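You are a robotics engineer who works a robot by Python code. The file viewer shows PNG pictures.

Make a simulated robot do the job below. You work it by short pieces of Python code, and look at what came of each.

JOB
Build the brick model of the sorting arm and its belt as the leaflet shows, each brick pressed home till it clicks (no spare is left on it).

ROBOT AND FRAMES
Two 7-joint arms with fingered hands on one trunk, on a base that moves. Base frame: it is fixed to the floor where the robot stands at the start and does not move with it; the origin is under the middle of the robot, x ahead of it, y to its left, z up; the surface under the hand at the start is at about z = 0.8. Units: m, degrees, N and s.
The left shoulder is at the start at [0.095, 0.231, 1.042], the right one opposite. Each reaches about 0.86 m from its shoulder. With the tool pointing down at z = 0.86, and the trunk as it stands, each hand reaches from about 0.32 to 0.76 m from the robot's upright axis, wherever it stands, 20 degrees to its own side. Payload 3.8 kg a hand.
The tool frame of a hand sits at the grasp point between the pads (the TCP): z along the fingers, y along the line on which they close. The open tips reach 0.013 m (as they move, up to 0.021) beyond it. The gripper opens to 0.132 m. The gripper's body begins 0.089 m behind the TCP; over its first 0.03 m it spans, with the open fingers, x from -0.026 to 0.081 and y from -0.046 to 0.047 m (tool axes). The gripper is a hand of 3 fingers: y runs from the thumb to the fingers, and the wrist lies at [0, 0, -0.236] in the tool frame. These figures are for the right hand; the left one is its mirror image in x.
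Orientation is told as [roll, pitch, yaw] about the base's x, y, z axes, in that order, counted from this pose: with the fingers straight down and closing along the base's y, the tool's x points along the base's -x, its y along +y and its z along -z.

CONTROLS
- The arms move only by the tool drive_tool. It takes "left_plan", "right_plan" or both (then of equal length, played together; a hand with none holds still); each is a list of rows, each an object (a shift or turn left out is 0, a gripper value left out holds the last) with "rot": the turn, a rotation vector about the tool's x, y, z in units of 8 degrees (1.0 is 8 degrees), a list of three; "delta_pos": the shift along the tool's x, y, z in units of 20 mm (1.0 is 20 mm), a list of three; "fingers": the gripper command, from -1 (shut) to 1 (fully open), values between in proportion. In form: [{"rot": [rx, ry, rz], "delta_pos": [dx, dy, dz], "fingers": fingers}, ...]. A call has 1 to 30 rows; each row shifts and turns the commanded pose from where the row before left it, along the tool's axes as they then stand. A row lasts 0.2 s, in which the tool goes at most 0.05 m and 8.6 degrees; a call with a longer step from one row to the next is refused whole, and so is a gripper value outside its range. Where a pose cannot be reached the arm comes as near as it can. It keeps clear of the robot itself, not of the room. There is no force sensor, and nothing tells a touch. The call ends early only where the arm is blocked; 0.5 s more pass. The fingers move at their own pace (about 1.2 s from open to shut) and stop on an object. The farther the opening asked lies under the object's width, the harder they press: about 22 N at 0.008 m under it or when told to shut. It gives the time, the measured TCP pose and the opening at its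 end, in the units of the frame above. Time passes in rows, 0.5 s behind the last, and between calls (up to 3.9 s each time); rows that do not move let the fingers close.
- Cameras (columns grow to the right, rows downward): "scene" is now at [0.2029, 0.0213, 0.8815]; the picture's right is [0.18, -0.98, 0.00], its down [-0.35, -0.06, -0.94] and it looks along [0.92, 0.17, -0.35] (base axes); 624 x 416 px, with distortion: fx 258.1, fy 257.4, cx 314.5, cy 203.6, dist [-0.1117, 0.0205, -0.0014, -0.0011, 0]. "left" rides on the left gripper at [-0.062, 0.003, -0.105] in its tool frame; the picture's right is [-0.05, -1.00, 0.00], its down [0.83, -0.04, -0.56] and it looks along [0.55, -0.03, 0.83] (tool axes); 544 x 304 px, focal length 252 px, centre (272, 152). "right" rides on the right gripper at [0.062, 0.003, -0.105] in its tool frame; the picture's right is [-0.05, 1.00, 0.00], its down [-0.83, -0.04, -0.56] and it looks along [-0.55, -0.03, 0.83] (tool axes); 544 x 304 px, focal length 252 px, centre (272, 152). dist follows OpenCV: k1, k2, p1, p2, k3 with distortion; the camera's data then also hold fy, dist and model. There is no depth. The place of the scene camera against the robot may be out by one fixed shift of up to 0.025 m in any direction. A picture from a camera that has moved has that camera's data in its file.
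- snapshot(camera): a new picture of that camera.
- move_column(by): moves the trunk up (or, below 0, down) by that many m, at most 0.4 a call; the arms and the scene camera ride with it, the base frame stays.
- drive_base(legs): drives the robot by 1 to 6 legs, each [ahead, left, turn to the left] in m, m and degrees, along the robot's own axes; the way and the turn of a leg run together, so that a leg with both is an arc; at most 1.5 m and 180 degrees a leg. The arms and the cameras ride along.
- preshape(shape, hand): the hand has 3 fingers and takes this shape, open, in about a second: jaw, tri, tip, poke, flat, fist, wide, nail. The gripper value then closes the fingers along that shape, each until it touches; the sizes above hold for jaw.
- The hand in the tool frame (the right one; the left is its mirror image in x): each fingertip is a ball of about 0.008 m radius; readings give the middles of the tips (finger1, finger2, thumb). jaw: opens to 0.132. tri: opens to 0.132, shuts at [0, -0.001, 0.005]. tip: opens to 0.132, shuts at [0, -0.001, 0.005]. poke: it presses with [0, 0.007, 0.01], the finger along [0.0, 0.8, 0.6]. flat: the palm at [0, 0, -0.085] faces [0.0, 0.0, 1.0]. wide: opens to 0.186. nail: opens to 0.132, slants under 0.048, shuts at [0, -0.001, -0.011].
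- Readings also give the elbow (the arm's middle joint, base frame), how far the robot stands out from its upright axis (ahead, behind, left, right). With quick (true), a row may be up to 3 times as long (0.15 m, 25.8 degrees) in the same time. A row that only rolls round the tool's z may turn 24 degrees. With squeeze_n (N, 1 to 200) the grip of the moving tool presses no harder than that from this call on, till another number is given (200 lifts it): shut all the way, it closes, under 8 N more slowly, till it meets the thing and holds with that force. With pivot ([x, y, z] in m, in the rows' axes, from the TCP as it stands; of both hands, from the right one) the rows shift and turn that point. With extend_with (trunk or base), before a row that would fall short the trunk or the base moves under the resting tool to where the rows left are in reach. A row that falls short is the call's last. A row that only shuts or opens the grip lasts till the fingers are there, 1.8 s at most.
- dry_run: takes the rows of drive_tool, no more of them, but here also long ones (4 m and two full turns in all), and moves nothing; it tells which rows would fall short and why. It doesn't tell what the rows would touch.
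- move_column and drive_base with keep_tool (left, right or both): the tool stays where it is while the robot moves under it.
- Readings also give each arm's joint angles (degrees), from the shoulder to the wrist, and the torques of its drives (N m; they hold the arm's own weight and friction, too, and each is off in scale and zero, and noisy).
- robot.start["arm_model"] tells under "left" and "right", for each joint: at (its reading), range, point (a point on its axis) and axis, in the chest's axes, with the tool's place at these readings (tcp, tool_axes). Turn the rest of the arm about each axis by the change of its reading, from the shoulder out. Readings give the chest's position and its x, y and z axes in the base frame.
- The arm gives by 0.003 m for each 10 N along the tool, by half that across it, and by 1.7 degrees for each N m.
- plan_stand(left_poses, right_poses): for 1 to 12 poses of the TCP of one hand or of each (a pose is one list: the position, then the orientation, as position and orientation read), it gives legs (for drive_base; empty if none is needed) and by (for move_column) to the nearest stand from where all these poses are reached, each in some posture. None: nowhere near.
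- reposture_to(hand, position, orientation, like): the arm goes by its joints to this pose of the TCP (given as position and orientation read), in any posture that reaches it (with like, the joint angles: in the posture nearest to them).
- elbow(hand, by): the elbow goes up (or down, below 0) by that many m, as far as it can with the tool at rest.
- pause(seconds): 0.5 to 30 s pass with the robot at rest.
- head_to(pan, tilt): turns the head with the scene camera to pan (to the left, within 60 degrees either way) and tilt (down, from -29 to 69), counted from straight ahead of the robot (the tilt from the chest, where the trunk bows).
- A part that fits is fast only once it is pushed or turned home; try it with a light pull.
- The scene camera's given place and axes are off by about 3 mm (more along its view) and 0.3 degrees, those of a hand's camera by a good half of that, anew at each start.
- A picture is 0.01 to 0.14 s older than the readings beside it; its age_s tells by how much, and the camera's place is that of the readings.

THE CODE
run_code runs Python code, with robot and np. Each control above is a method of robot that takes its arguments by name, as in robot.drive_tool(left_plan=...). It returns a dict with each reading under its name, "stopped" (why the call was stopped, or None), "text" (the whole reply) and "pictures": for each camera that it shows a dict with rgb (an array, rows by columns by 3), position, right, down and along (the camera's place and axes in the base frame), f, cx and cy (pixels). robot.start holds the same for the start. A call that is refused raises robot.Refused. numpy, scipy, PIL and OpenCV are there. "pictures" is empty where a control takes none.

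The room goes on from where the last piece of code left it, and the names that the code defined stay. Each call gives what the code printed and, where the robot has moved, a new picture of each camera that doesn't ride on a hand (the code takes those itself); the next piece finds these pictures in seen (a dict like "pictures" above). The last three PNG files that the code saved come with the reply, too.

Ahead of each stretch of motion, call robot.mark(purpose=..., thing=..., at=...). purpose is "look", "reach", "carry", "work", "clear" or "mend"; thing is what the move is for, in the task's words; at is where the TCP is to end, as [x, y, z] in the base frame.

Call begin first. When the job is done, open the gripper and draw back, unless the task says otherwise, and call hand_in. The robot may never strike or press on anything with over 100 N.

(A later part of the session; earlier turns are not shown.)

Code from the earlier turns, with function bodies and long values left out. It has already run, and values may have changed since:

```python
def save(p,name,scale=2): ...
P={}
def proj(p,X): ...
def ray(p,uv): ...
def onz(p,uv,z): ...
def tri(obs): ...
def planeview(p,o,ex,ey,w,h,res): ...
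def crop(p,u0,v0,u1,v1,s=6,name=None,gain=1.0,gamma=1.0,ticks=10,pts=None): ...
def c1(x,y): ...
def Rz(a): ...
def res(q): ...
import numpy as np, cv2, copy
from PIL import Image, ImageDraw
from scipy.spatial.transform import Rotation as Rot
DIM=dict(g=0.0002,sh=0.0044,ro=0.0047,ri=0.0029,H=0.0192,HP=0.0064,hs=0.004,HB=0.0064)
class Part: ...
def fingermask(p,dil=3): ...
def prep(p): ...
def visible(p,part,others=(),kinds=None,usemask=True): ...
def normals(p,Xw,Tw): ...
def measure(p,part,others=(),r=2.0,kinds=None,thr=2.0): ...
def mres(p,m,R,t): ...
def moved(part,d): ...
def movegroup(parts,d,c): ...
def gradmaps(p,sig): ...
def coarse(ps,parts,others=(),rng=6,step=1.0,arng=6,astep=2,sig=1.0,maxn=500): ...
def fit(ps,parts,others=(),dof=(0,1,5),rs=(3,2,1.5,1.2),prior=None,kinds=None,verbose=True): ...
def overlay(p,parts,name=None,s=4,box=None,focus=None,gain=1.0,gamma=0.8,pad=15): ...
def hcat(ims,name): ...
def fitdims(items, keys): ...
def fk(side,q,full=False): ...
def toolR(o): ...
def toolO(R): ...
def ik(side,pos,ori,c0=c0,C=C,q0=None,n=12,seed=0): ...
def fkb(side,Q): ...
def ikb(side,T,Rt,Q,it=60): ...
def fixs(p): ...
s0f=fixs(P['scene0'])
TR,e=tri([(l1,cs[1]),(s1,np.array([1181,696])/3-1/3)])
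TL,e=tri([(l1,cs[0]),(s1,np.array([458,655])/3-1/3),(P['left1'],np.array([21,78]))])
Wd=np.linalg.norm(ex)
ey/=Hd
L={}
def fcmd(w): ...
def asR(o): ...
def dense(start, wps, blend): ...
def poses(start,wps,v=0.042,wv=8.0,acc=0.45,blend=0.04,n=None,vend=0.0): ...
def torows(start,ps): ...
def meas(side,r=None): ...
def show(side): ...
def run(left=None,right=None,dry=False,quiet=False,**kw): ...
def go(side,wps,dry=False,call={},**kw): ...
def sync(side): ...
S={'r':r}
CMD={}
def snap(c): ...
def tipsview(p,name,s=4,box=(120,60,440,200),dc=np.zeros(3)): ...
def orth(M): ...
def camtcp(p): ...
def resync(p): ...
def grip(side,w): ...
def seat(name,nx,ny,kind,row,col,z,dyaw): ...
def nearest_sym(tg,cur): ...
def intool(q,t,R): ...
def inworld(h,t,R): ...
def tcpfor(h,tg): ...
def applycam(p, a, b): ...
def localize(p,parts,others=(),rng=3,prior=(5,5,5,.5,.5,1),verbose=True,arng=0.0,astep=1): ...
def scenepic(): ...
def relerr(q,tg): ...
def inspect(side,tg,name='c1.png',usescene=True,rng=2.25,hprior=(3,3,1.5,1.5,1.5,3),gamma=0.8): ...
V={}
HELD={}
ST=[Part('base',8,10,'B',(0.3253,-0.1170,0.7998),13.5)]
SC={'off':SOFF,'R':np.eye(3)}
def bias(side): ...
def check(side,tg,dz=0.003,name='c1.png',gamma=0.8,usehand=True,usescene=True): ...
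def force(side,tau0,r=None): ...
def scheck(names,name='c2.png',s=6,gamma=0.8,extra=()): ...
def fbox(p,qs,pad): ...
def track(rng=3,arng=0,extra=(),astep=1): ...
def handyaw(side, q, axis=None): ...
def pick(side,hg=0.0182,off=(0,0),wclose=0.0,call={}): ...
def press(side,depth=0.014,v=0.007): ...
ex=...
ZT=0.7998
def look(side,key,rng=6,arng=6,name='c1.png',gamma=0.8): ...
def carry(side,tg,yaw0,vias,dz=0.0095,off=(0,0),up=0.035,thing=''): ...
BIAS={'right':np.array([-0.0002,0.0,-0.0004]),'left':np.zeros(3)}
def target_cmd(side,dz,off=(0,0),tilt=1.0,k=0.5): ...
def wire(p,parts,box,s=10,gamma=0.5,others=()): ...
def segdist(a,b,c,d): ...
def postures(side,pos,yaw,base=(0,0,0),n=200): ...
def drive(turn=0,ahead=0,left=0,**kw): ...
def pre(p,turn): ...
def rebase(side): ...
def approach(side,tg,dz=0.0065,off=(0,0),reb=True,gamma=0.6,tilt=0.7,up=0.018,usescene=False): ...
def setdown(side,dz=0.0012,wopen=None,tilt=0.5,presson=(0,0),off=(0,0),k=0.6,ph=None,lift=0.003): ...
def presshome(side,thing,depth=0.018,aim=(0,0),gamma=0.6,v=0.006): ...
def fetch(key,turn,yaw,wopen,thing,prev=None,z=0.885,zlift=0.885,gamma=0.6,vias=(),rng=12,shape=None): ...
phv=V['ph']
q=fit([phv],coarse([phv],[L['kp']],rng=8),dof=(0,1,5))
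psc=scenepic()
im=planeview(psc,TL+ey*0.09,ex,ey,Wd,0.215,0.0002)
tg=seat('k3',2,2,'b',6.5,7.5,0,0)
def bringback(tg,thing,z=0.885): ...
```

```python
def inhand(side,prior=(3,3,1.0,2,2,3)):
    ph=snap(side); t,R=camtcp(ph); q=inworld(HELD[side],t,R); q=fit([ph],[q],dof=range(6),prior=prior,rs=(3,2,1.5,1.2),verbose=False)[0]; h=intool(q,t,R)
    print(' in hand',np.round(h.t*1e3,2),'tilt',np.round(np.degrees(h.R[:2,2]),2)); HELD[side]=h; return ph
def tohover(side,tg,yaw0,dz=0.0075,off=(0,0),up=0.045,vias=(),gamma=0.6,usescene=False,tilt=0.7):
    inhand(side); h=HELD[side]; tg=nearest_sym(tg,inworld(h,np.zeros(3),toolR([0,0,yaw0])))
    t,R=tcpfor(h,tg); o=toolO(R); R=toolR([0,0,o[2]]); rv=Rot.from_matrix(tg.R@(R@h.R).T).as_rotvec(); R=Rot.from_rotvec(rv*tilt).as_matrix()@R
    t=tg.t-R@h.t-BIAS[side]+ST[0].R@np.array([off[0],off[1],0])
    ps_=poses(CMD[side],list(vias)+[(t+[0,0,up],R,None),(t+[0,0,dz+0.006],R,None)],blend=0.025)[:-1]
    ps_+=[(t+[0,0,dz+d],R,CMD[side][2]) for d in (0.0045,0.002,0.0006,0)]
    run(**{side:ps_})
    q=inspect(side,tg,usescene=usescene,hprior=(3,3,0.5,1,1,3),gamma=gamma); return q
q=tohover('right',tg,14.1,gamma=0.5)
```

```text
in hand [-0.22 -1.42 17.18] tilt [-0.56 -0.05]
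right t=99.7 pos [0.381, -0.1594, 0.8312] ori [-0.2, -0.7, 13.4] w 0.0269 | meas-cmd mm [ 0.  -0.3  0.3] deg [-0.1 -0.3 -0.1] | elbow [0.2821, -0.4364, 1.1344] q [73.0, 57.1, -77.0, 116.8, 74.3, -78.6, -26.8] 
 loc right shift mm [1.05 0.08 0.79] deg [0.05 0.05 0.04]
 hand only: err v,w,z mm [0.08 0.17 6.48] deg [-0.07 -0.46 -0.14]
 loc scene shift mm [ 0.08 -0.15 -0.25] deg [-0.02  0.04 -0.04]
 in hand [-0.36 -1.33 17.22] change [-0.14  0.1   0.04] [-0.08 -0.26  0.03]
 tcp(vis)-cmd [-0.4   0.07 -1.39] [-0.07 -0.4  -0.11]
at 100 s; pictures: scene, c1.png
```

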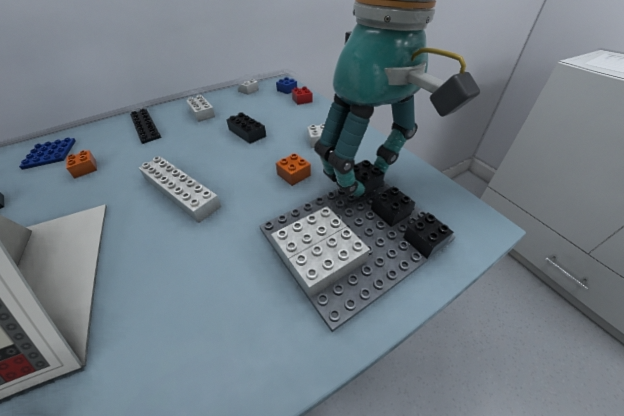

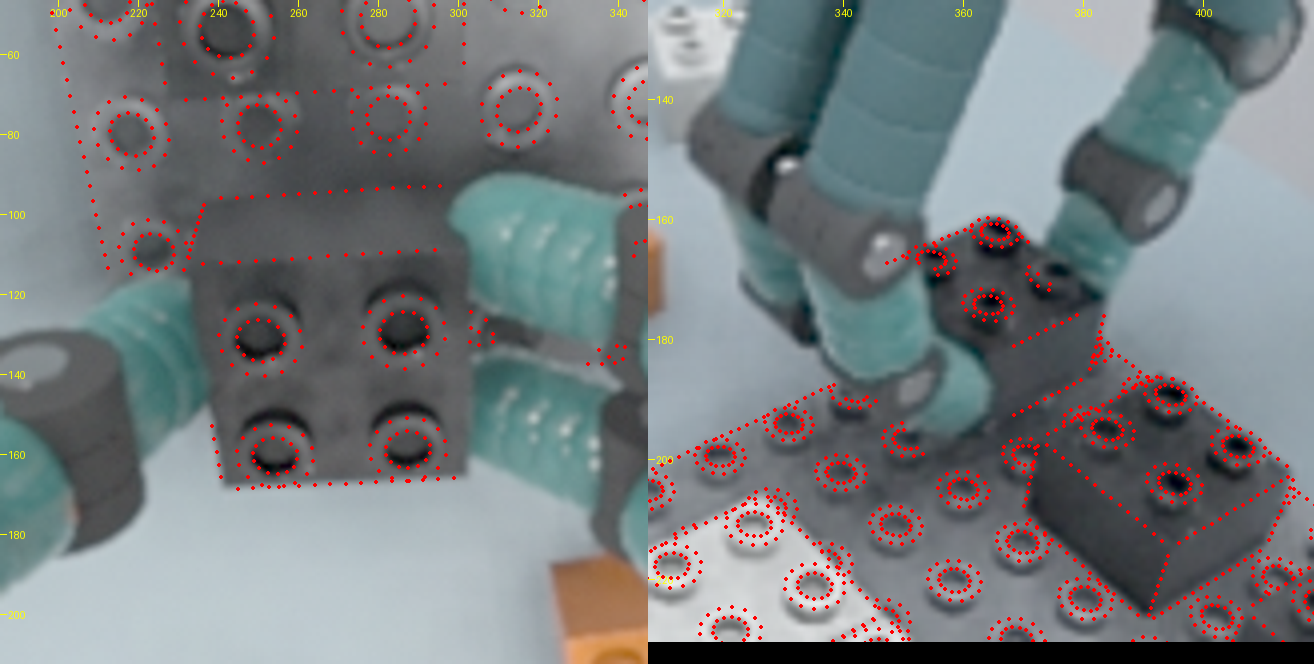

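View /workdir/runs/start0/leafr.png

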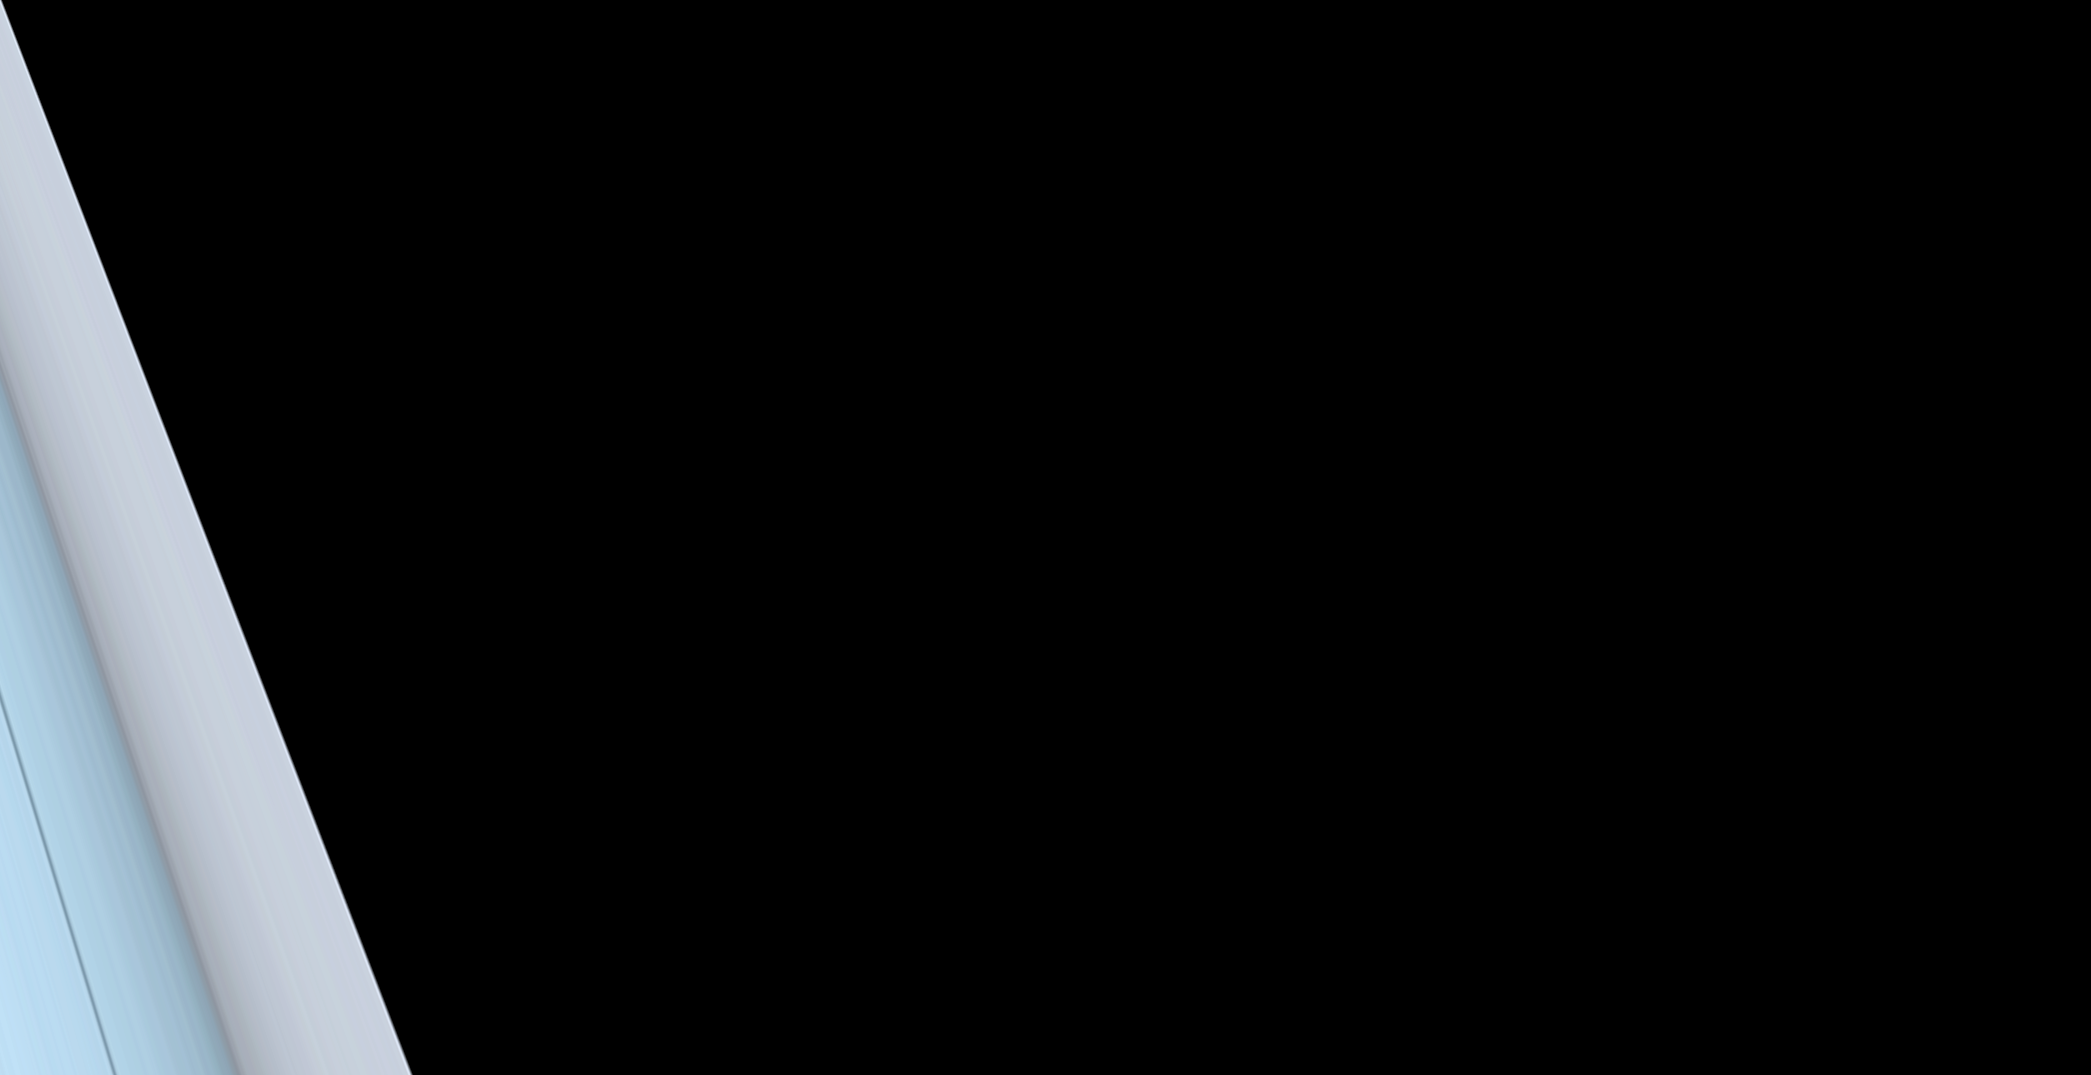

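```python
def placeit(side,wopen,thing,depth=0.018,gamma=0.6,**kw):
    run(**{side:setdown(side,wopen=wopen,**kw)})
    q=check(side,V['tg'],gamma=gamma,name='c3.png'); e=relerr(q,V['tg'])
    if np.hypot(*e[0][:2])>0.8 or e[0][2]>3.9 or np.abs(e[1]).max()>2.5: print('NOT PRESSING'); return q
    return presshome(side,thing,depth=depth,gamma=gamma)
q=placeit('right',0.042,'press black 2x2 brick home',gamma=0.5)
exl=(TR-TL)/np.linalg.norm(TR-TL)
im=planeview(psc,TL+ey*0.09,exl,ey,Wd,0.215,0.00025); Image.fromarray(np.clip(im*1.5,0,255).astype(np.uint8)).save('leafr.png')
```

```text
right t=105.1 pos [0.3822, -0.1631, 0.8488] ori [0.0, -0.4, 13.9] w 0.0002 | meas-cmd mm [ 0.6 -0.7  0.2] deg [ 0.1 -0.4  0.3] | elbow [0.2825, -0.4381, 1.1477] q [75.0, 58.6, -76.6, 117.7, 77.1, -79.1, -27.7] 
 CHECK k3 z0 3.5 err mm [ 0.22 -0.22  3.3 ] deg [ 0.24 -0.13  0.22] | tcp above seat [ 0.3 -1.8 41.4] tcp(vis)-cmd [ 0.5  0.3 -1.4]
 recentre [-0.9  0.3 -0. ]
right t=107.0 pos [0.3829, -0.1604, 0.838] ori [0.3, -0.9, 13.8] w 0.0002 | meas-cmd mm [ 2.2  1.7 14.2] deg [ 0.5 -0.8  0.2] | elbow [0.2822, -0.4372, 1.1373] q [73.8, 57.7, -77.0, 116.7, 75.5, -78.0, -28.0] 
 force [-1.9  0.6 29.3] [[0.0113, -0.0001, 0.0021], [-0.0119, 0.0002, 0.0024], [-0.0002, -0.0004, 0.0005]]
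 CHECK k3 z0 0.5 err mm [ 0.23 -0.08 -0.04] deg [-0.24  0.48 -0.  ] | tcp above seat [ 1.6  0.8 30.8] tcp(vis)-cmd [ 2.1  2.9 12.8]
 tip centre above part top: 9.3 (10.0-10.9 when home)
at 107 s; pictures: scene, c3.png, c1.png, leafr.png
```

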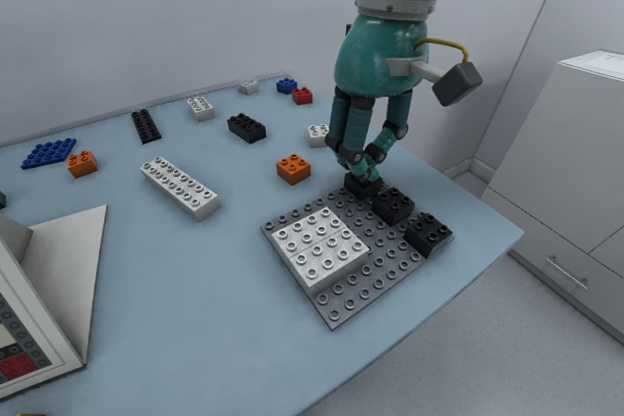

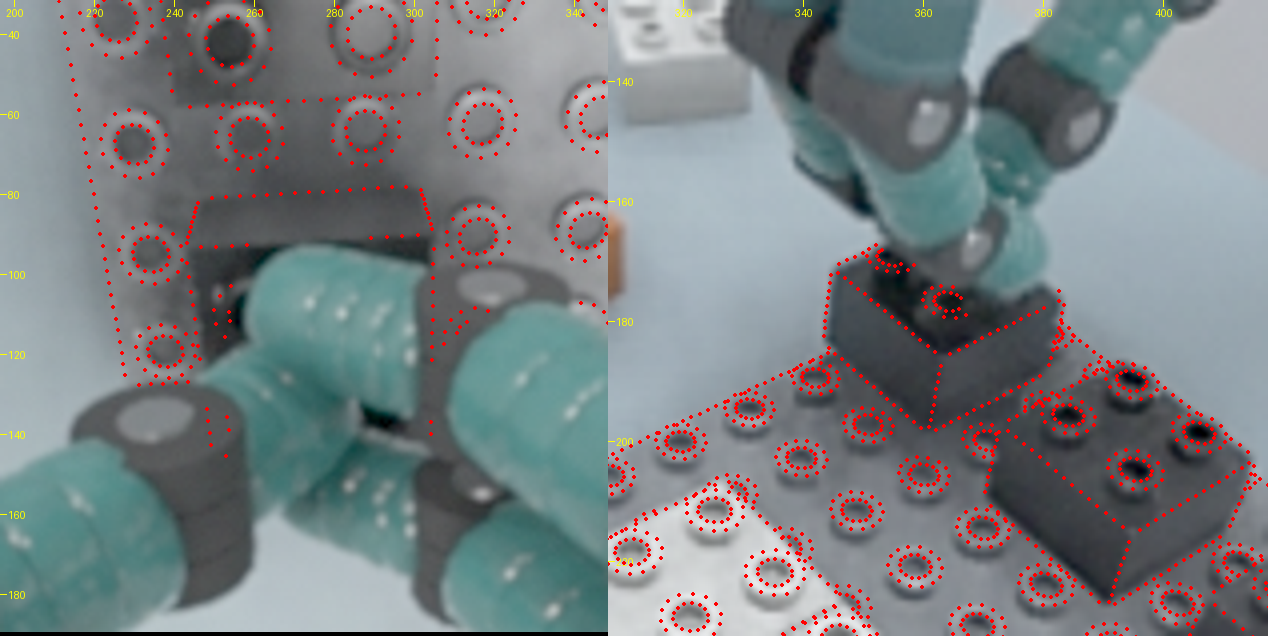

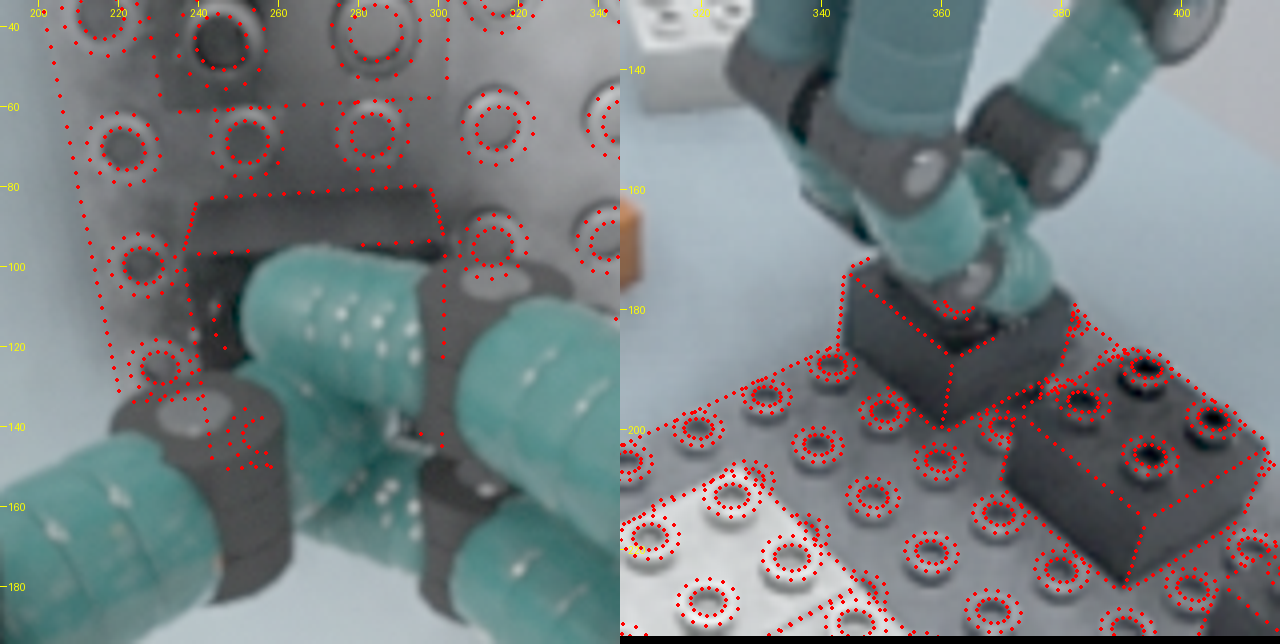

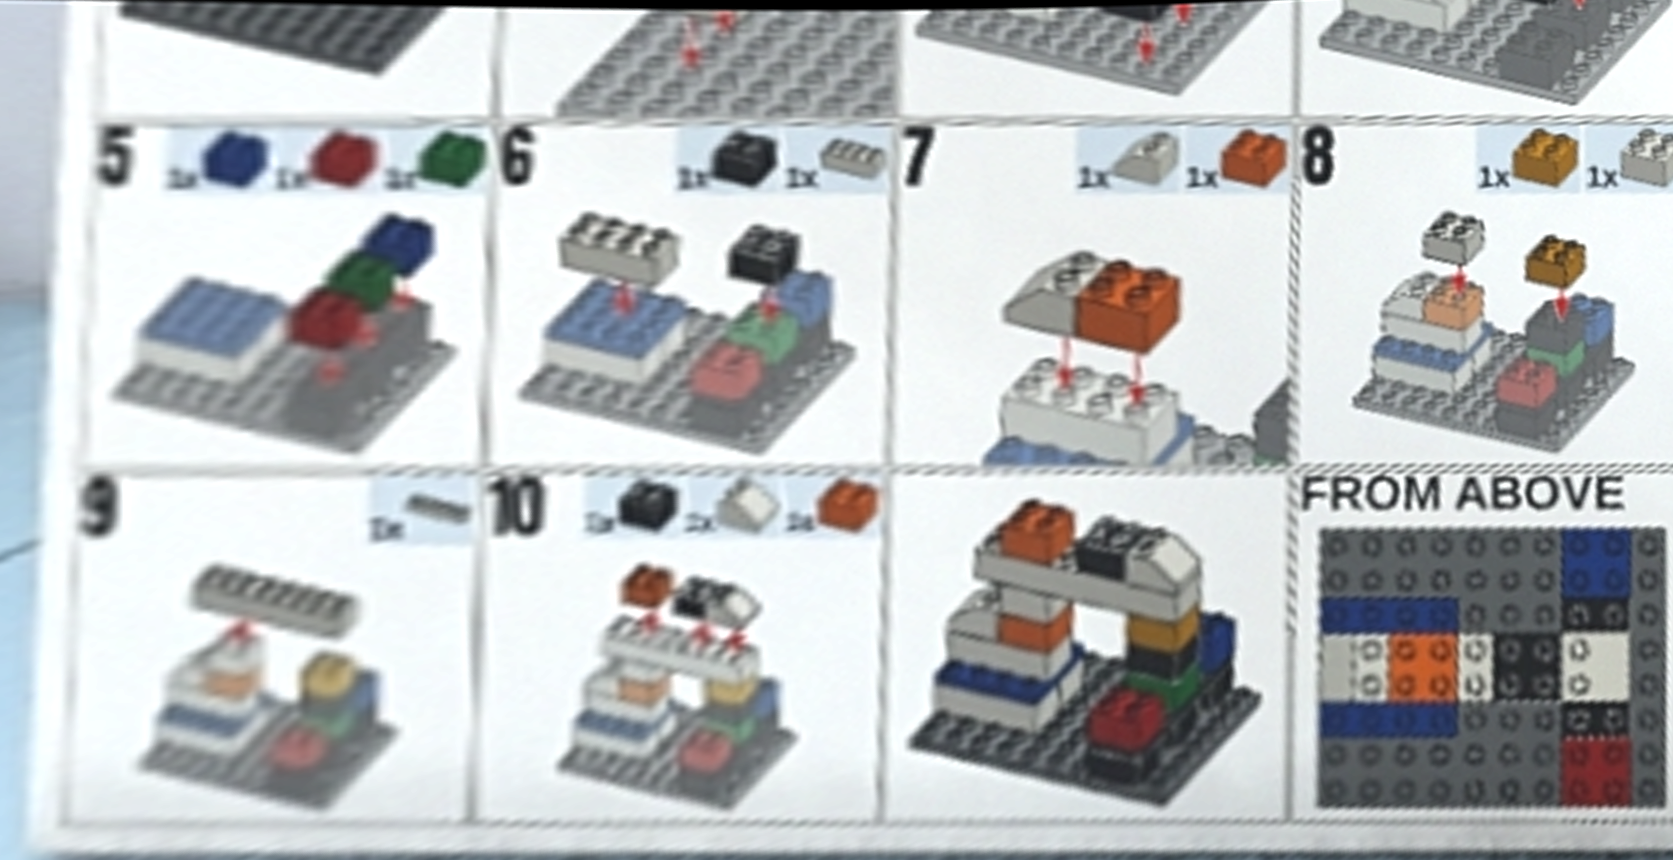

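```python
ST.append(V['tg'])
def refix(p,hd=0):
    q={k:v for k,v in p.items()}; q['position']=np.array(p['position'])+SC['off']
    for k in ('right','down','along'): q[k]=SC['R']@np.array(p[k])
    return q
sb=V['b']
for HP in [0.0048,0.0056,0.0064,0.0072,0.008,0.0096]:
    DIM['HP']=HP; print('HP',HP)
    q=Part('kp',8,2,'p',(0.663,0.116,ZT),16.8); a=fit([phv],coarse([phv],[q],rng=4,arng=0),dof=(0,1,5)); b_=fit([sb],coarse([sb],[q],rng=4,arng=0,sig=0.7),dof=(0,1,5),rs=(1.2,1))
    q=Part('bp',4,4,'p',(0.635,0.269,ZT),0); b2=fit([sb],coarse([sb],[q],rng=4,arng=0,sig=0.7),dof=(0,1,5),rs=(1.2,1))
DIM['HP']=0.0064
hcat([crop(P['scene0'],200,130,260,160,14,None,1.5,0.8),crop(P['leaf1'],425,245,475,280,14,None,1.5,0.6)],'c1.png')
print(proj(s0f,[[0.6,0.3,0.8],[0.6,0.3,0.8064],[0.6,0.3,0.8192]]))
```

```text
HP 0.0048
 fit kp t=[0.6637 0.1152 0.7998] yaw=16.29 tilt=[0. 0.] n=319/515 rms=0.41 sd [0.09 0.09 0.14]
 fit kp t=[0.6654 0.1171 0.7998] yaw=16.71 tilt=[0. 0.] n=617/693 rms=0.35 sd [0.24 0.1  0.11]
 fit bp t=[0.6384 0.2705 0.7998] yaw=-0.03 tilt=[0. 0.] n=686/723 rms=0.31 sd [0.17 0.12 0.29]
HP 0.0056
 fit kp t=[0.6633 0.1152 0.7998] yaw=16.47 tilt=[0. 0.] n=314/515 rms=0.42 sd [0.09 0.09 0.14]
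 fit kp t=[0.6623 0.1162 0.7998] yaw=16.70 tilt=[0. 0.] n=576/691 rms=0.32 sd [0.24 0.1  0.11]
 fit bp t=[0.6368 0.2696 0.7998] yaw=-0.04 tilt=[0. 0.] n=683/723 rms=0.29 sd [0.16 0.11 0.27]
HP 0.0064
 fit kp t=[0.6631 0.1153 0.7998] yaw=16.56 tilt=[0. 0.] n=314/515 rms=0.39 sd [0.09 0.09 0.14]
 fit kp t=[0.6593 0.1153 0.7998] yaw=16.68 tilt=[0. 0.] n=600/691 rms=0.37 sd [0.25 0.1  0.11]
 fit bp t=[0.6353 0.2687 0.7998] yaw=-0.11 tilt=[0. 0.] n=678/723 rms=0.29 sd [0.16 0.11 0.27]
HP 0.0072
 fit kp t=[0.6676 0.1171 0.7998] yaw=16.38 tilt=[0. 0.] n=404/550 rms=0.38 sd [0.06 0.06 0.1 ]
 fit kp t=[0.659  0.1152 0.7998] yaw=16.72 tilt=[0. 0.] n=579/691 rms=0.33 sd [0.24 0.1  0.12]
 fit bp t=[0.6339 0.2677 0.7998] yaw=-0.15 tilt=[0. 0.] n=676/723 rms=0.32 sd [0.17 0.12 0.29]
HP 0.008
 fit kp t=[0.6674 0.1173 0.7998] yaw=16.28 tilt=[0. 0.] n=408/549 rms=0.41 sd [0.07 0.05 0.1 ]
 fit kp t=[0.6585 0.115  0.7998] yaw=16.72 tilt=[0. 0.] n=602/691 rms=0.37 sd [0.25 0.1  0.12]
 fit bp t=[0.6323 0.2665 0.7998] yaw=-0.36 tilt=[0. 0.] n=652/723 rms=0.35 sd [0.17 0.12 0.3 ]
HP 0.0096
 fit kp t=[0.6678 0.1178 0.7998] yaw=16.24 tilt=[0. 0.] n=452/551 rms=0.38 sd [0.06 0.05 0.09]
 fit kp t=[0.6664 0.1174 0.7998] yaw=16.67 tilt=[0. 0.] n=596/687 rms=0.36 sd [0.25 0.12 0.15]
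 fit bp t=[0.6335 0.2689 0.7998] yaw=0.27 tilt=[0. 0.] n=627/722 rms=0.35 sd [0.2  0.14 0.36]
[[206.24820233 150.93395652]
 [205.7963139  147.40911216]
 [204.89472279 140.27835565]]
at 107 s; pictures: c1.png
```

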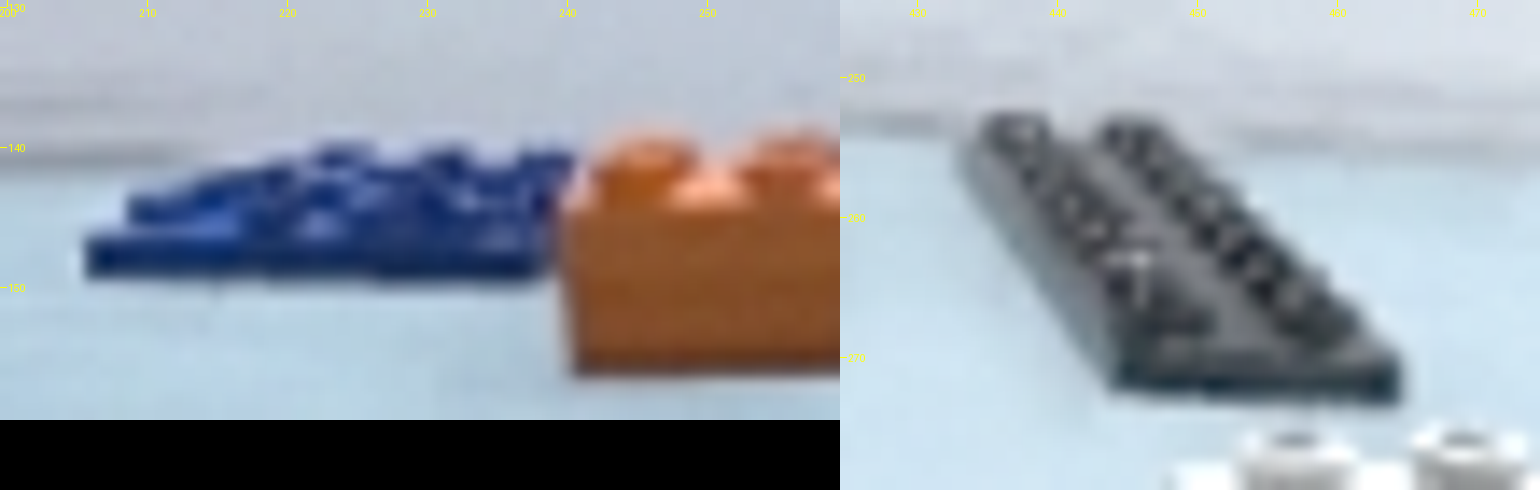

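```python
def fetch(key,turn,yaw,wopen,thing,prev=None,z=0.885,zlift=0.885,gamma=0.6,vias=(),rng=12,arng=8,drift=(0.001,0.002)):
    c=CMD['right']; P_=np.r_[L[key].t[:2],z]
    robot.mark(purpose="reach", thing=thing, at=[float(P_[0]),float(P_[1]),0.818])
    hd=S['r']['robot x, y, heading'][2]; d=turn-hd; dr=np.array([drift[0],drift[1],0]); up=c[0]+dr+[0,0,0.016]
    ps_=[(c[0]+dr*0.4+[0,0,0.005],c[1],c[2]),(up,c[1],c[2])]
    ps_+=poses(ps_[-1],[([up[0],up[1],max(zlift,up[2]+0.03)],toolO(c[1])[2],c[2])]+list(vias)+[(pre(P_,d) if abs(d)>1 else P_,yaw-(d if abs(d)>1 else 0),wopen)],blend=0.03,acc=0.7)
    run(right=ps_)
    track()
    if prev: scheck(prev,gamma=gamma,s=8)
    if abs(d)>1: drive(d); rebase('right')
    return look('right',key,rng=rng,arng=arng,gamma=gamma)
L['kp']=Part('kp',8,2,'p',(0.666,0.117,ZT),16.5)
q=fetch('kp',46,16.5,0.046,'black 2x8 plate (step 4)',['k3'],z=0.875,rng=7,arng=2)
```

```text
right t=110.4 pos [0.5443, -0.3973, 0.8739] ori [-0.1, -0.2, -29.5] w 0.0458 | meas-cmd mm [-1.  -0.7 -1.1] deg [-0.2 -0.1 -0. ] | elbow [0.2582, -0.4685, 1.1651] q [74.1, 65.9, -70.1, 70.0, 90.6, -79.4, -40.7] 
 plate now base t=[ 0.3226 -0.1254  0.7998] yaw=14.00 tilt=[0. 0.] moved [-0.6  0.1  0. ] -0.07
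 loc scene shift mm [ 0.1  -0.07 -0.15] deg [-0.01 -0.06 -0.  ]
 SEAT k3 dz 0.01 mm | with tilt dz 0.12 [-0.34 -0.18]
 base [0.0007 0.0024 0.    ] -> [ 1.20e-03 -2.30e-03  4.53e+01] t 112.8  chest [-0.0078, -0.0083, 1.1781]
right t=112.8 pos [0.6662, 0.1026, 0.8743] ori [-0.2, -0.1, 15.3] w 0.0458 | meas-cmd mm [-1.7 -1.6 -0.7] deg [-0.2 -0.1 -0.5] | elbow [0.513, -0.1518, 1.1616] q [74.1, 65.9, -70.1, 69.9, 90.5, -79.5, -40.7] 
 rebase [-1.5 -1.3 -1.5]
 fit kp t=[0.6685 0.1182 0.7998] yaw=16.76 tilt=[0. 0.] n=645/675 rms=0.28 sd [0.04 0.04 0.05]
 tcp(cam)-cmd [ 0.1  0.2 -0.5] free z 0.7988 part in tool [-6.2 14.2 73.7]
at 113 s; pictures: scene, c2.png, c1.png
```

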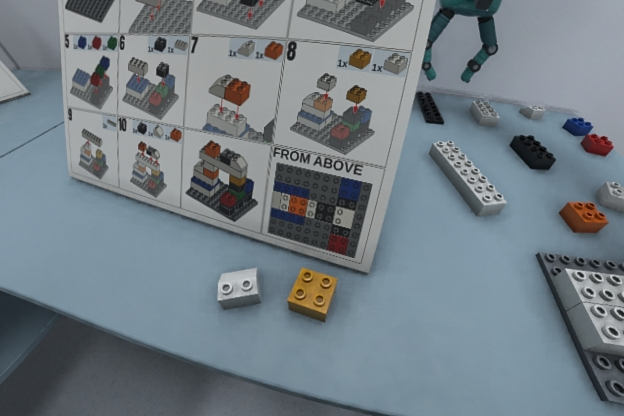

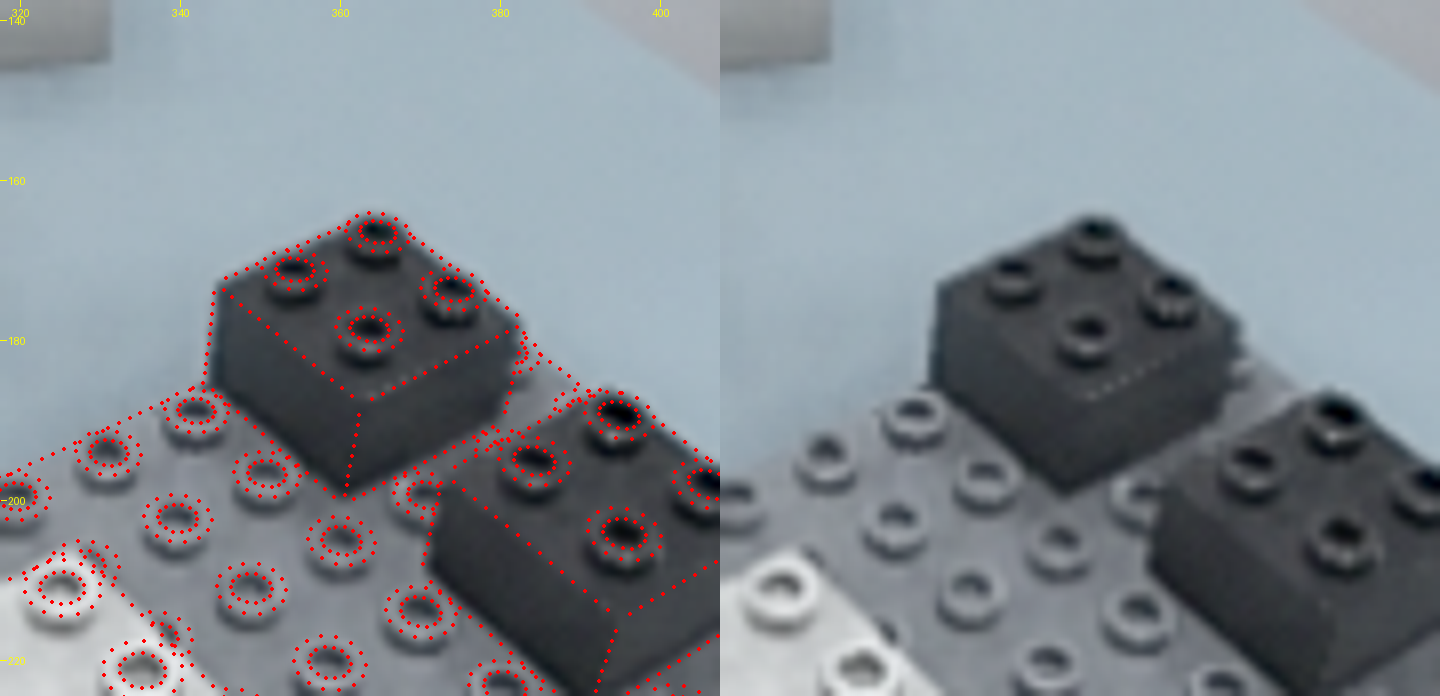

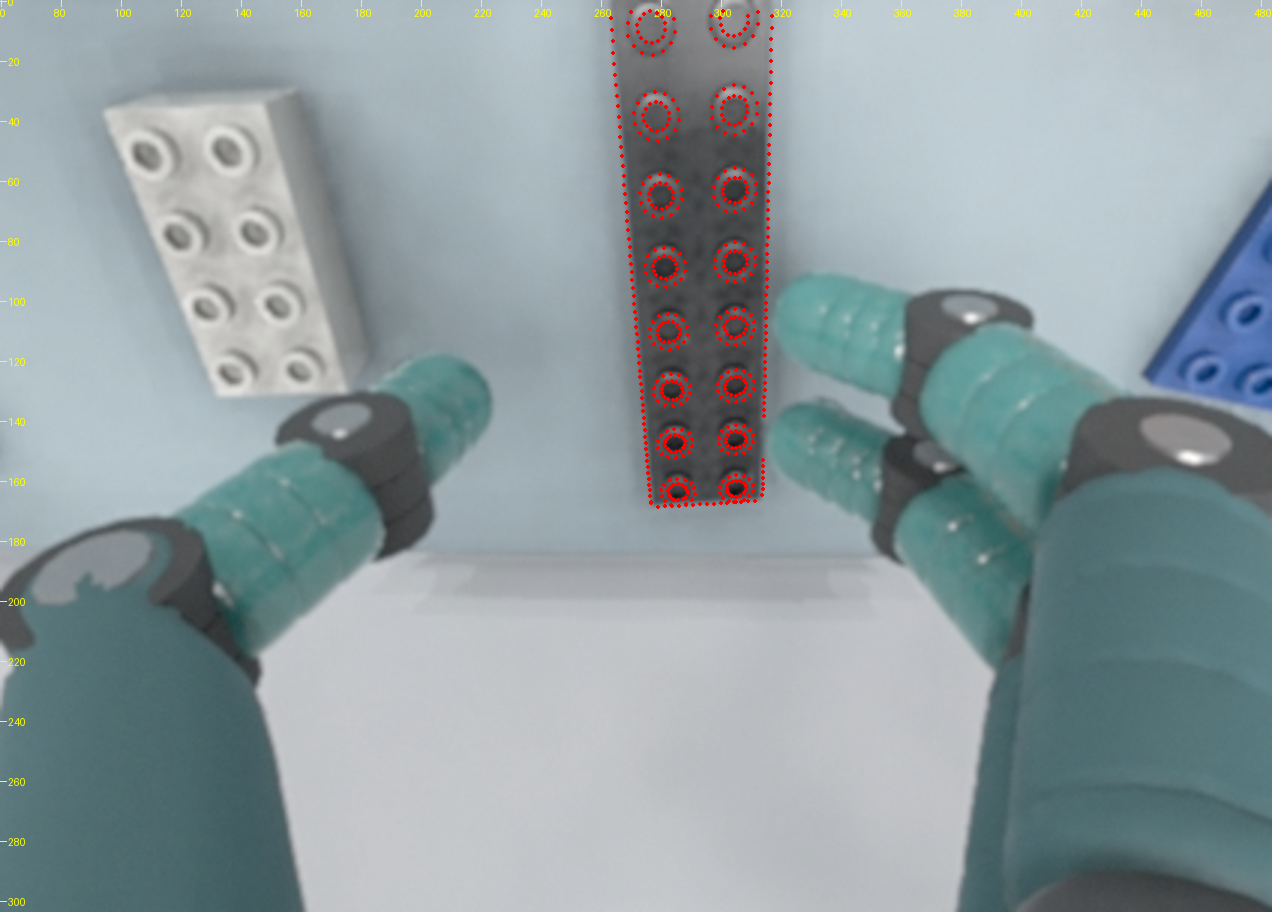

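```python
def pickplate(side,hg=0.0112,sq=7,roll=1.2):
    q=V['lq']; c=CMD[side]; dy=handyaw(side,q)-toolO(V['lR'])[2]; R2=toolR([roll,0,toolO(c[1])[2]+dy])
    goal=q.t+[0,0,hg]
    ps_=poses(c,[(goal+[0,0,0.025],R2,None),(goal+[0,0,0.004],R2,None)],v=0.022,blend=0.012)+[(goal+[0,0,0.0015],R2,c[2]),(goal,R2,c[2])]
    t0=np.array(S['r'][side+'_joint torques'])
    run(**{side:ps_+[(goal,R2,0.0)]},squeeze_n=sq); print(' tips',S['r'][side+'_fingertips'],force(side,t0))
    ph=snap(side); t,R=camtcp(ph); g=inworld(intool(q,goal,toolR([roll,0,handyaw(side,q)])),t,R)
    g=coarse([ph],[g],rng=3,step=0.75,arng=2,astep=1); g=fit([ph],g,dof=range(6),prior=(5,5,2,1,1,5),rs=(2.5,1.5,1.2))[0]
    HELD[side]=intool(g,t,R); print(' held',np.round(HELD[side].t*1e3,2),np.round(np.degrees(HELD[side].R[:2,2]),2))
    return overlay(ph,[g],None,3,box=[150,0,400,260],gamma=0.6)
i1=pickplate('right')
robot.mark(purpose="carry", thing="black 2x8 plate (step 4)", at=[0.334,-0.172,0.837])
c=CMD['right']; go('right',[(c[0]+[0,0,0.016],None,None)],v=0.008)
ph=inhand('right',prior=(3,3,3,4,4,3)); print(S['r']['right_fingertips'])
hcat([i1,overlay(ph,[inworld(HELD['right'],*camtcp(ph))],None,3,box=[150,0,400,260],gamma=0.6)],'c1.png')
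```

```text
right t=115.2 pos [0.6691, 0.1163, 0.8146] ori [0.5, -0.1, 16.4] w 0.036 | meas-cmd mm [ 0.6 -1.9  3.6] deg [-0.6 -0.3 -0.3] | elbow [0.5083, -0.1215, 1.1293] q [70.3, 58.8, -70.2, 61.3, 88.5, -74.5, -44.8] 
 tips [[0.0118, 0.0226, 0.005], [-0.0119, 0.0229, 0.0055], [-0.0004, -0.0285, 0.0042]] [ 0.6 -2.6  6. ]
 fit kp t=[0.6697 0.1154 0.7997] yaw=16.21 tilt=[ 0.08 -0.21] n=607/645 rms=0.37 sd [0.09 0.05 0.15 0.28 0.15 0.05]
 held [ 0.12 -1.5  13.86] [0.03 0.49]
right t=117.6 pos [0.6685, 0.1178, 0.8274] ori [1.2, 0.2, 16.5] w 0.0 | meas-cmd mm [-0.  -0.4  0.4] deg [-0.1  0.2 -0.2] | elbow [0.5087, -0.1303, 1.1336] q [70.9, 60.1, -69.5, 63.1, 89.0, -75.6, -44.3] 
 in hand [ 0.08 -1.37 14.  ] tilt [-0.46 -0.53]
[[0.0123, 0.0046, 0.0048], [-0.0115, 0.0046, 0.0047], [0.0, -0.007, 0.0038]]
at 118 s; pictures: scene, c1.png
```

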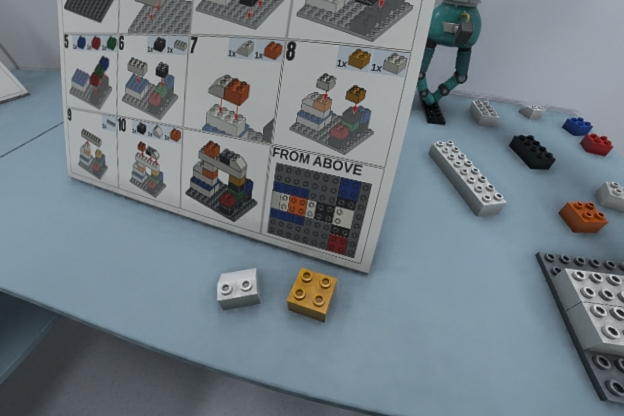

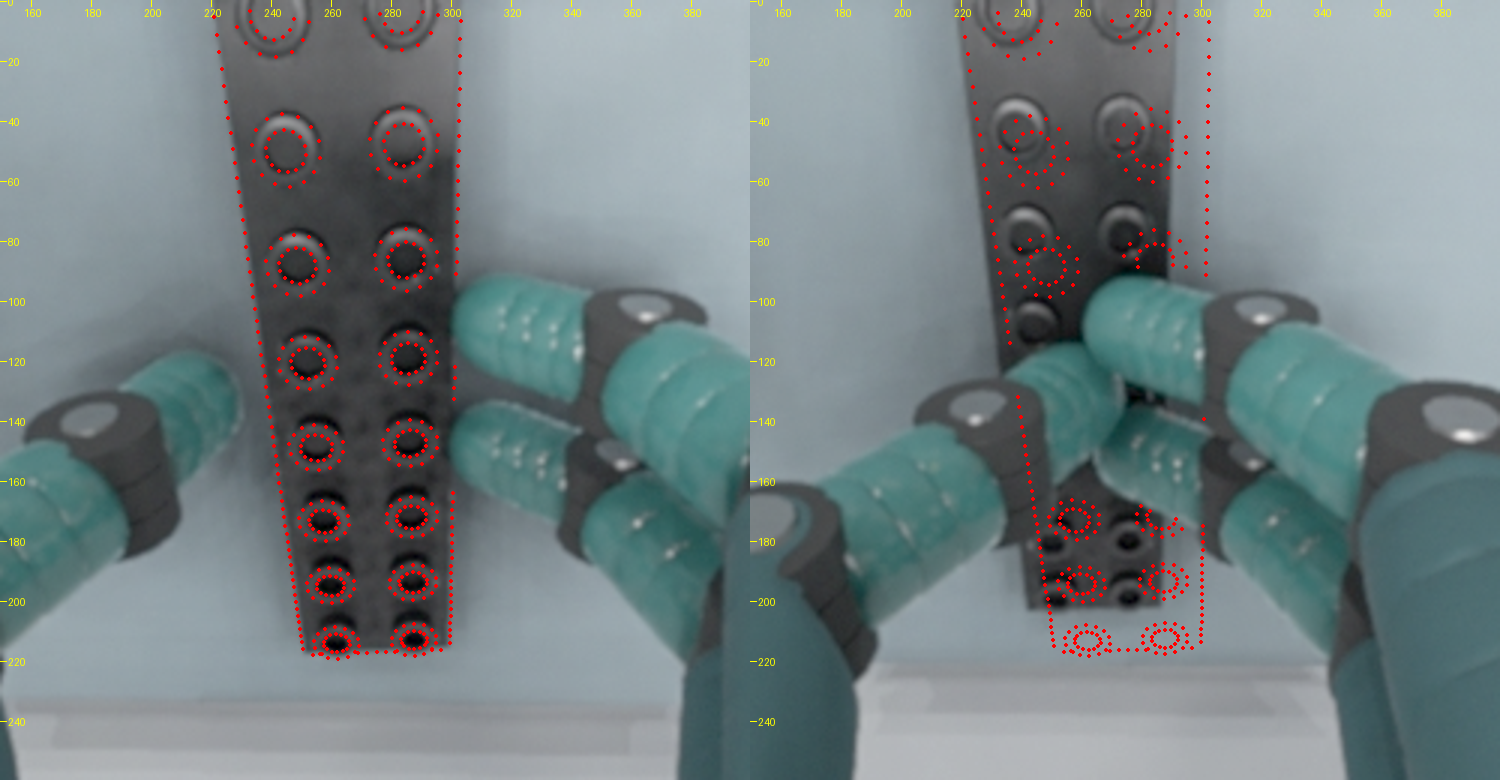

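```python
L['kp']=Part('kp',8,2,'p',(0.6705,0.1125,ZT),16.2)
q=look('right','kp',rng=6,arng=3,gamma=0.6)
def pickplate(side,hg=0.0142,sq=7,roll=0.5,wopen=None):
    q=V['lq']; c=CMD[side]; dy=handyaw(side,q)-toolO(V['lR'])[2]; R2=toolR([roll,0,toolO(c[1])[2]+dy]); goal=q.t+[0,0,hg]; ps_=[]
    if wopen: c=(c[0],c[1],wopen); ps_=[c]
    ps_+=poses(c,[([goal[0],goal[1],min(c[0][2]-0.002,goal[2]+0.025)],R2,None),(goal+[0,0,0.003],R2,None)],v=0.022,blend=0.004 if wopen else 0.012)+[(goal+[0,0,0.001],R2,c[2]),(goal,R2,c[2])]
    t0=np.array(S['r'][side+'_joint torques'])
    run(**{side:ps_+[(goal,R2,0.0)]},squeeze_n=sq); print(' tips',S['r'][side+'_fingertips'],force(side,t0))
    ph=snap(side); t,R=camtcp(ph); g=inworld(intool(q,goal,toolR([roll,0,handyaw(side,q)])),t,R)
    g=coarse([ph],[g],rng=3,step=0.75,arng=2,astep=1); g=fit([ph],g,dof=range(6),prior=(5,5,2,1,1,5),rs=(2.5,1.5,1.2))[0]
    HELD[side]=intool(g,t,R); print(' held',np.round(HELD[side].t*1e3,2),np.round(np.degrees(HELD[side].R[:2,2]),2))
    return overlay(ph,[g],'c1.png',4,box=[120,0,420,260],gamma=0.6)
robot.mark(purpose="mend", thing="black 2x8 plate (step 4)", at=[float(q.t[0]),float(q.t[1]),0.814])
i1=pickplate('right',wopen=0.044)
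```

```text
fit kp t=[0.6705 0.112  0.7998] yaw=14.48 tilt=[0. 0.] n=384/474 rms=0.32 sd [0.05 0.04 0.05]
 tcp(cam)-cmd [-0.2 -0.5  1.2] free z 0.8000 part in tool [-0.1 -7.1 27.1]
right t=120.8 pos [0.6705, 0.1115, 0.8152] ori [0.3, -0.1, 14.7] w 0.027 | meas-cmd mm [ 0.  -0.5  1.2] deg [-0.2 -0.1  0. ] | elbow [0.5082, -0.1295, 1.129] q [69.9, 59.5, -69.8, 62.3, 88.1, -74.8, -43.0] 
 tips [[0.0116, 0.0198, 0.0042], [-0.0123, 0.02, 0.0037], [-0.0003, -0.0212, 0.0036]] [ 0.9  1.5 -0. ]
 fit kp t=[0.6693 0.1104 0.8004] yaw=14.26 tilt=[0.02 0.25] n=564/613 rms=0.30 sd [0.09 0.05 0.15 0.28 0.15 0.04]
 held [ 0.52 -1.5  15.34] [-0.07  0.53]
at 121 s; pictures: scene, c1.png
```

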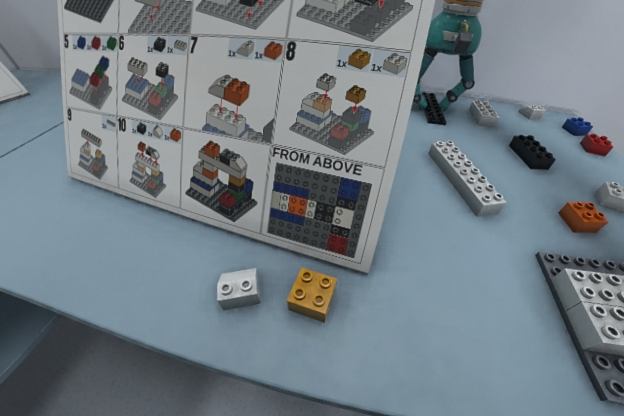

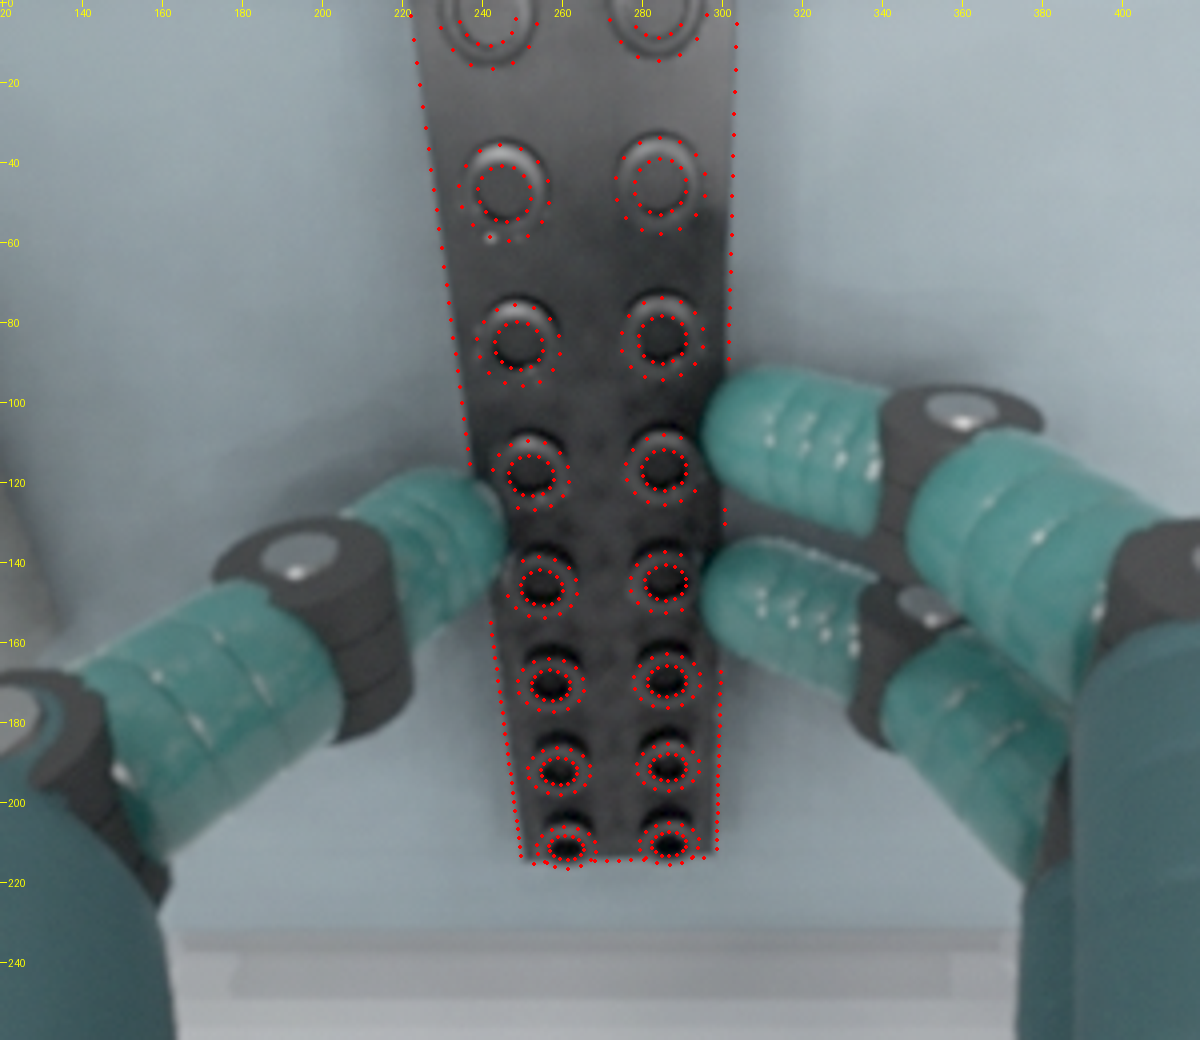

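```python
c=CMD['right']
robot.mark(purpose="mend", thing="black 2x8 plate (step 4)", at=[float(c[0][0]),float(c[0][1]),0.81])
run(right=[(c[0],c[1],0.040)]+poses((c[0],c[1],0.040),[(c[0]+[0,0,0.034],toolO(c[1])[2],None)],v=0.025),squeeze_n=200)
def shape(side,s):
    r=robot.preshape(shape=s,hand=side); S['r']=r; CMD[side]=CMD[side][:2]+(0.132,); print(s,r['clock'],r[side+'_width'],r[side+'_fingertips'],r['stopped'])
shape('right','nail')
L['kp']=inworld(HELD['right'],c[0]+[0,0,0.001],c[1]); L['kp'].R=Rz(L['kp'].yaw)
q=look('right','kp',rng=4,arng=2,gamma=0.6)
c=CMD['right']; yaw=toolO(c[1])[2]+handyaw('right',q)-toolO(V['lR'])[2]
go('right',[([q.t[0],q.t[1],0.828],yaw,0.043)],v=0.006)
run(right=[CMD['right']]*2)
print(S['r']['right_fingertips']); ph=snap('right'); ps=scenepic()
hcat([crop(ph,140,40,420,260,4,None,1,0.6),crop(ps,400,60,480,140,11,None,1,0.6)],'c2.png')
```

```text
right t=122.7 pos [0.6689, 0.1128, 0.8489] ori [-0.3, -0.2, 14.4] w 0.0394 | meas-cmd mm [-1.6  0.8  0.9] deg [-0.2 -0.3 -0.3] | elbow [0.5097, -0.1331, 1.1489] q [73.3, 62.2, -71.0, 65.6, 89.6, -77.4, -40.9] 
nail 123.6 0.1307 [[0.0119, 0.0719, 0.0061], [-0.012, 0.0732, 0.005], [0.0002, -0.0738, 0.0051]] None
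 fit kp t=[0.6703 0.1105 0.7998] yaw=14.24 tilt=[0. 0.] n=605/643 rms=0.30 sd [0.04 0.03 0.05]
 tcp(cam)-cmd [-0.6  0.8  0.2] free z 0.7991 part in tool [ 0.6 -1.4 48.2]
right t=125.3 pos [0.6696, 0.1102, 0.8287] ori [-0.3, -0.2, 14.4] w 0.0545 | meas-cmd mm [-0.7 -0.3  0.7] deg [-0.2 -0.3 -0.2] | elbow [0.5105, -0.1319, 1.1428] q [71.5, 61.1, -71.0, 64.3, 88.9, -75.6, -41.5] 
right t=126.3 pos [0.6696, 0.1103, 0.8289] ori [-0.3, -0.2, 14.4] w 0.042 | meas-cmd mm [-0.7 -0.2  0.9] deg [-0.2 -0.3 -0.2] | elbow [0.5105, -0.1319, 1.1428] q [71.6, 61.1, -71.0, 64.3, 88.9, -75.6, -41.5] 
[[0.0112, 0.0292, -0.0105], [-0.0121, 0.0287, -0.011], [0.0001, -0.0314, -0.0119]]
at 126 s; pictures: scene, c1.png, c2.png
```

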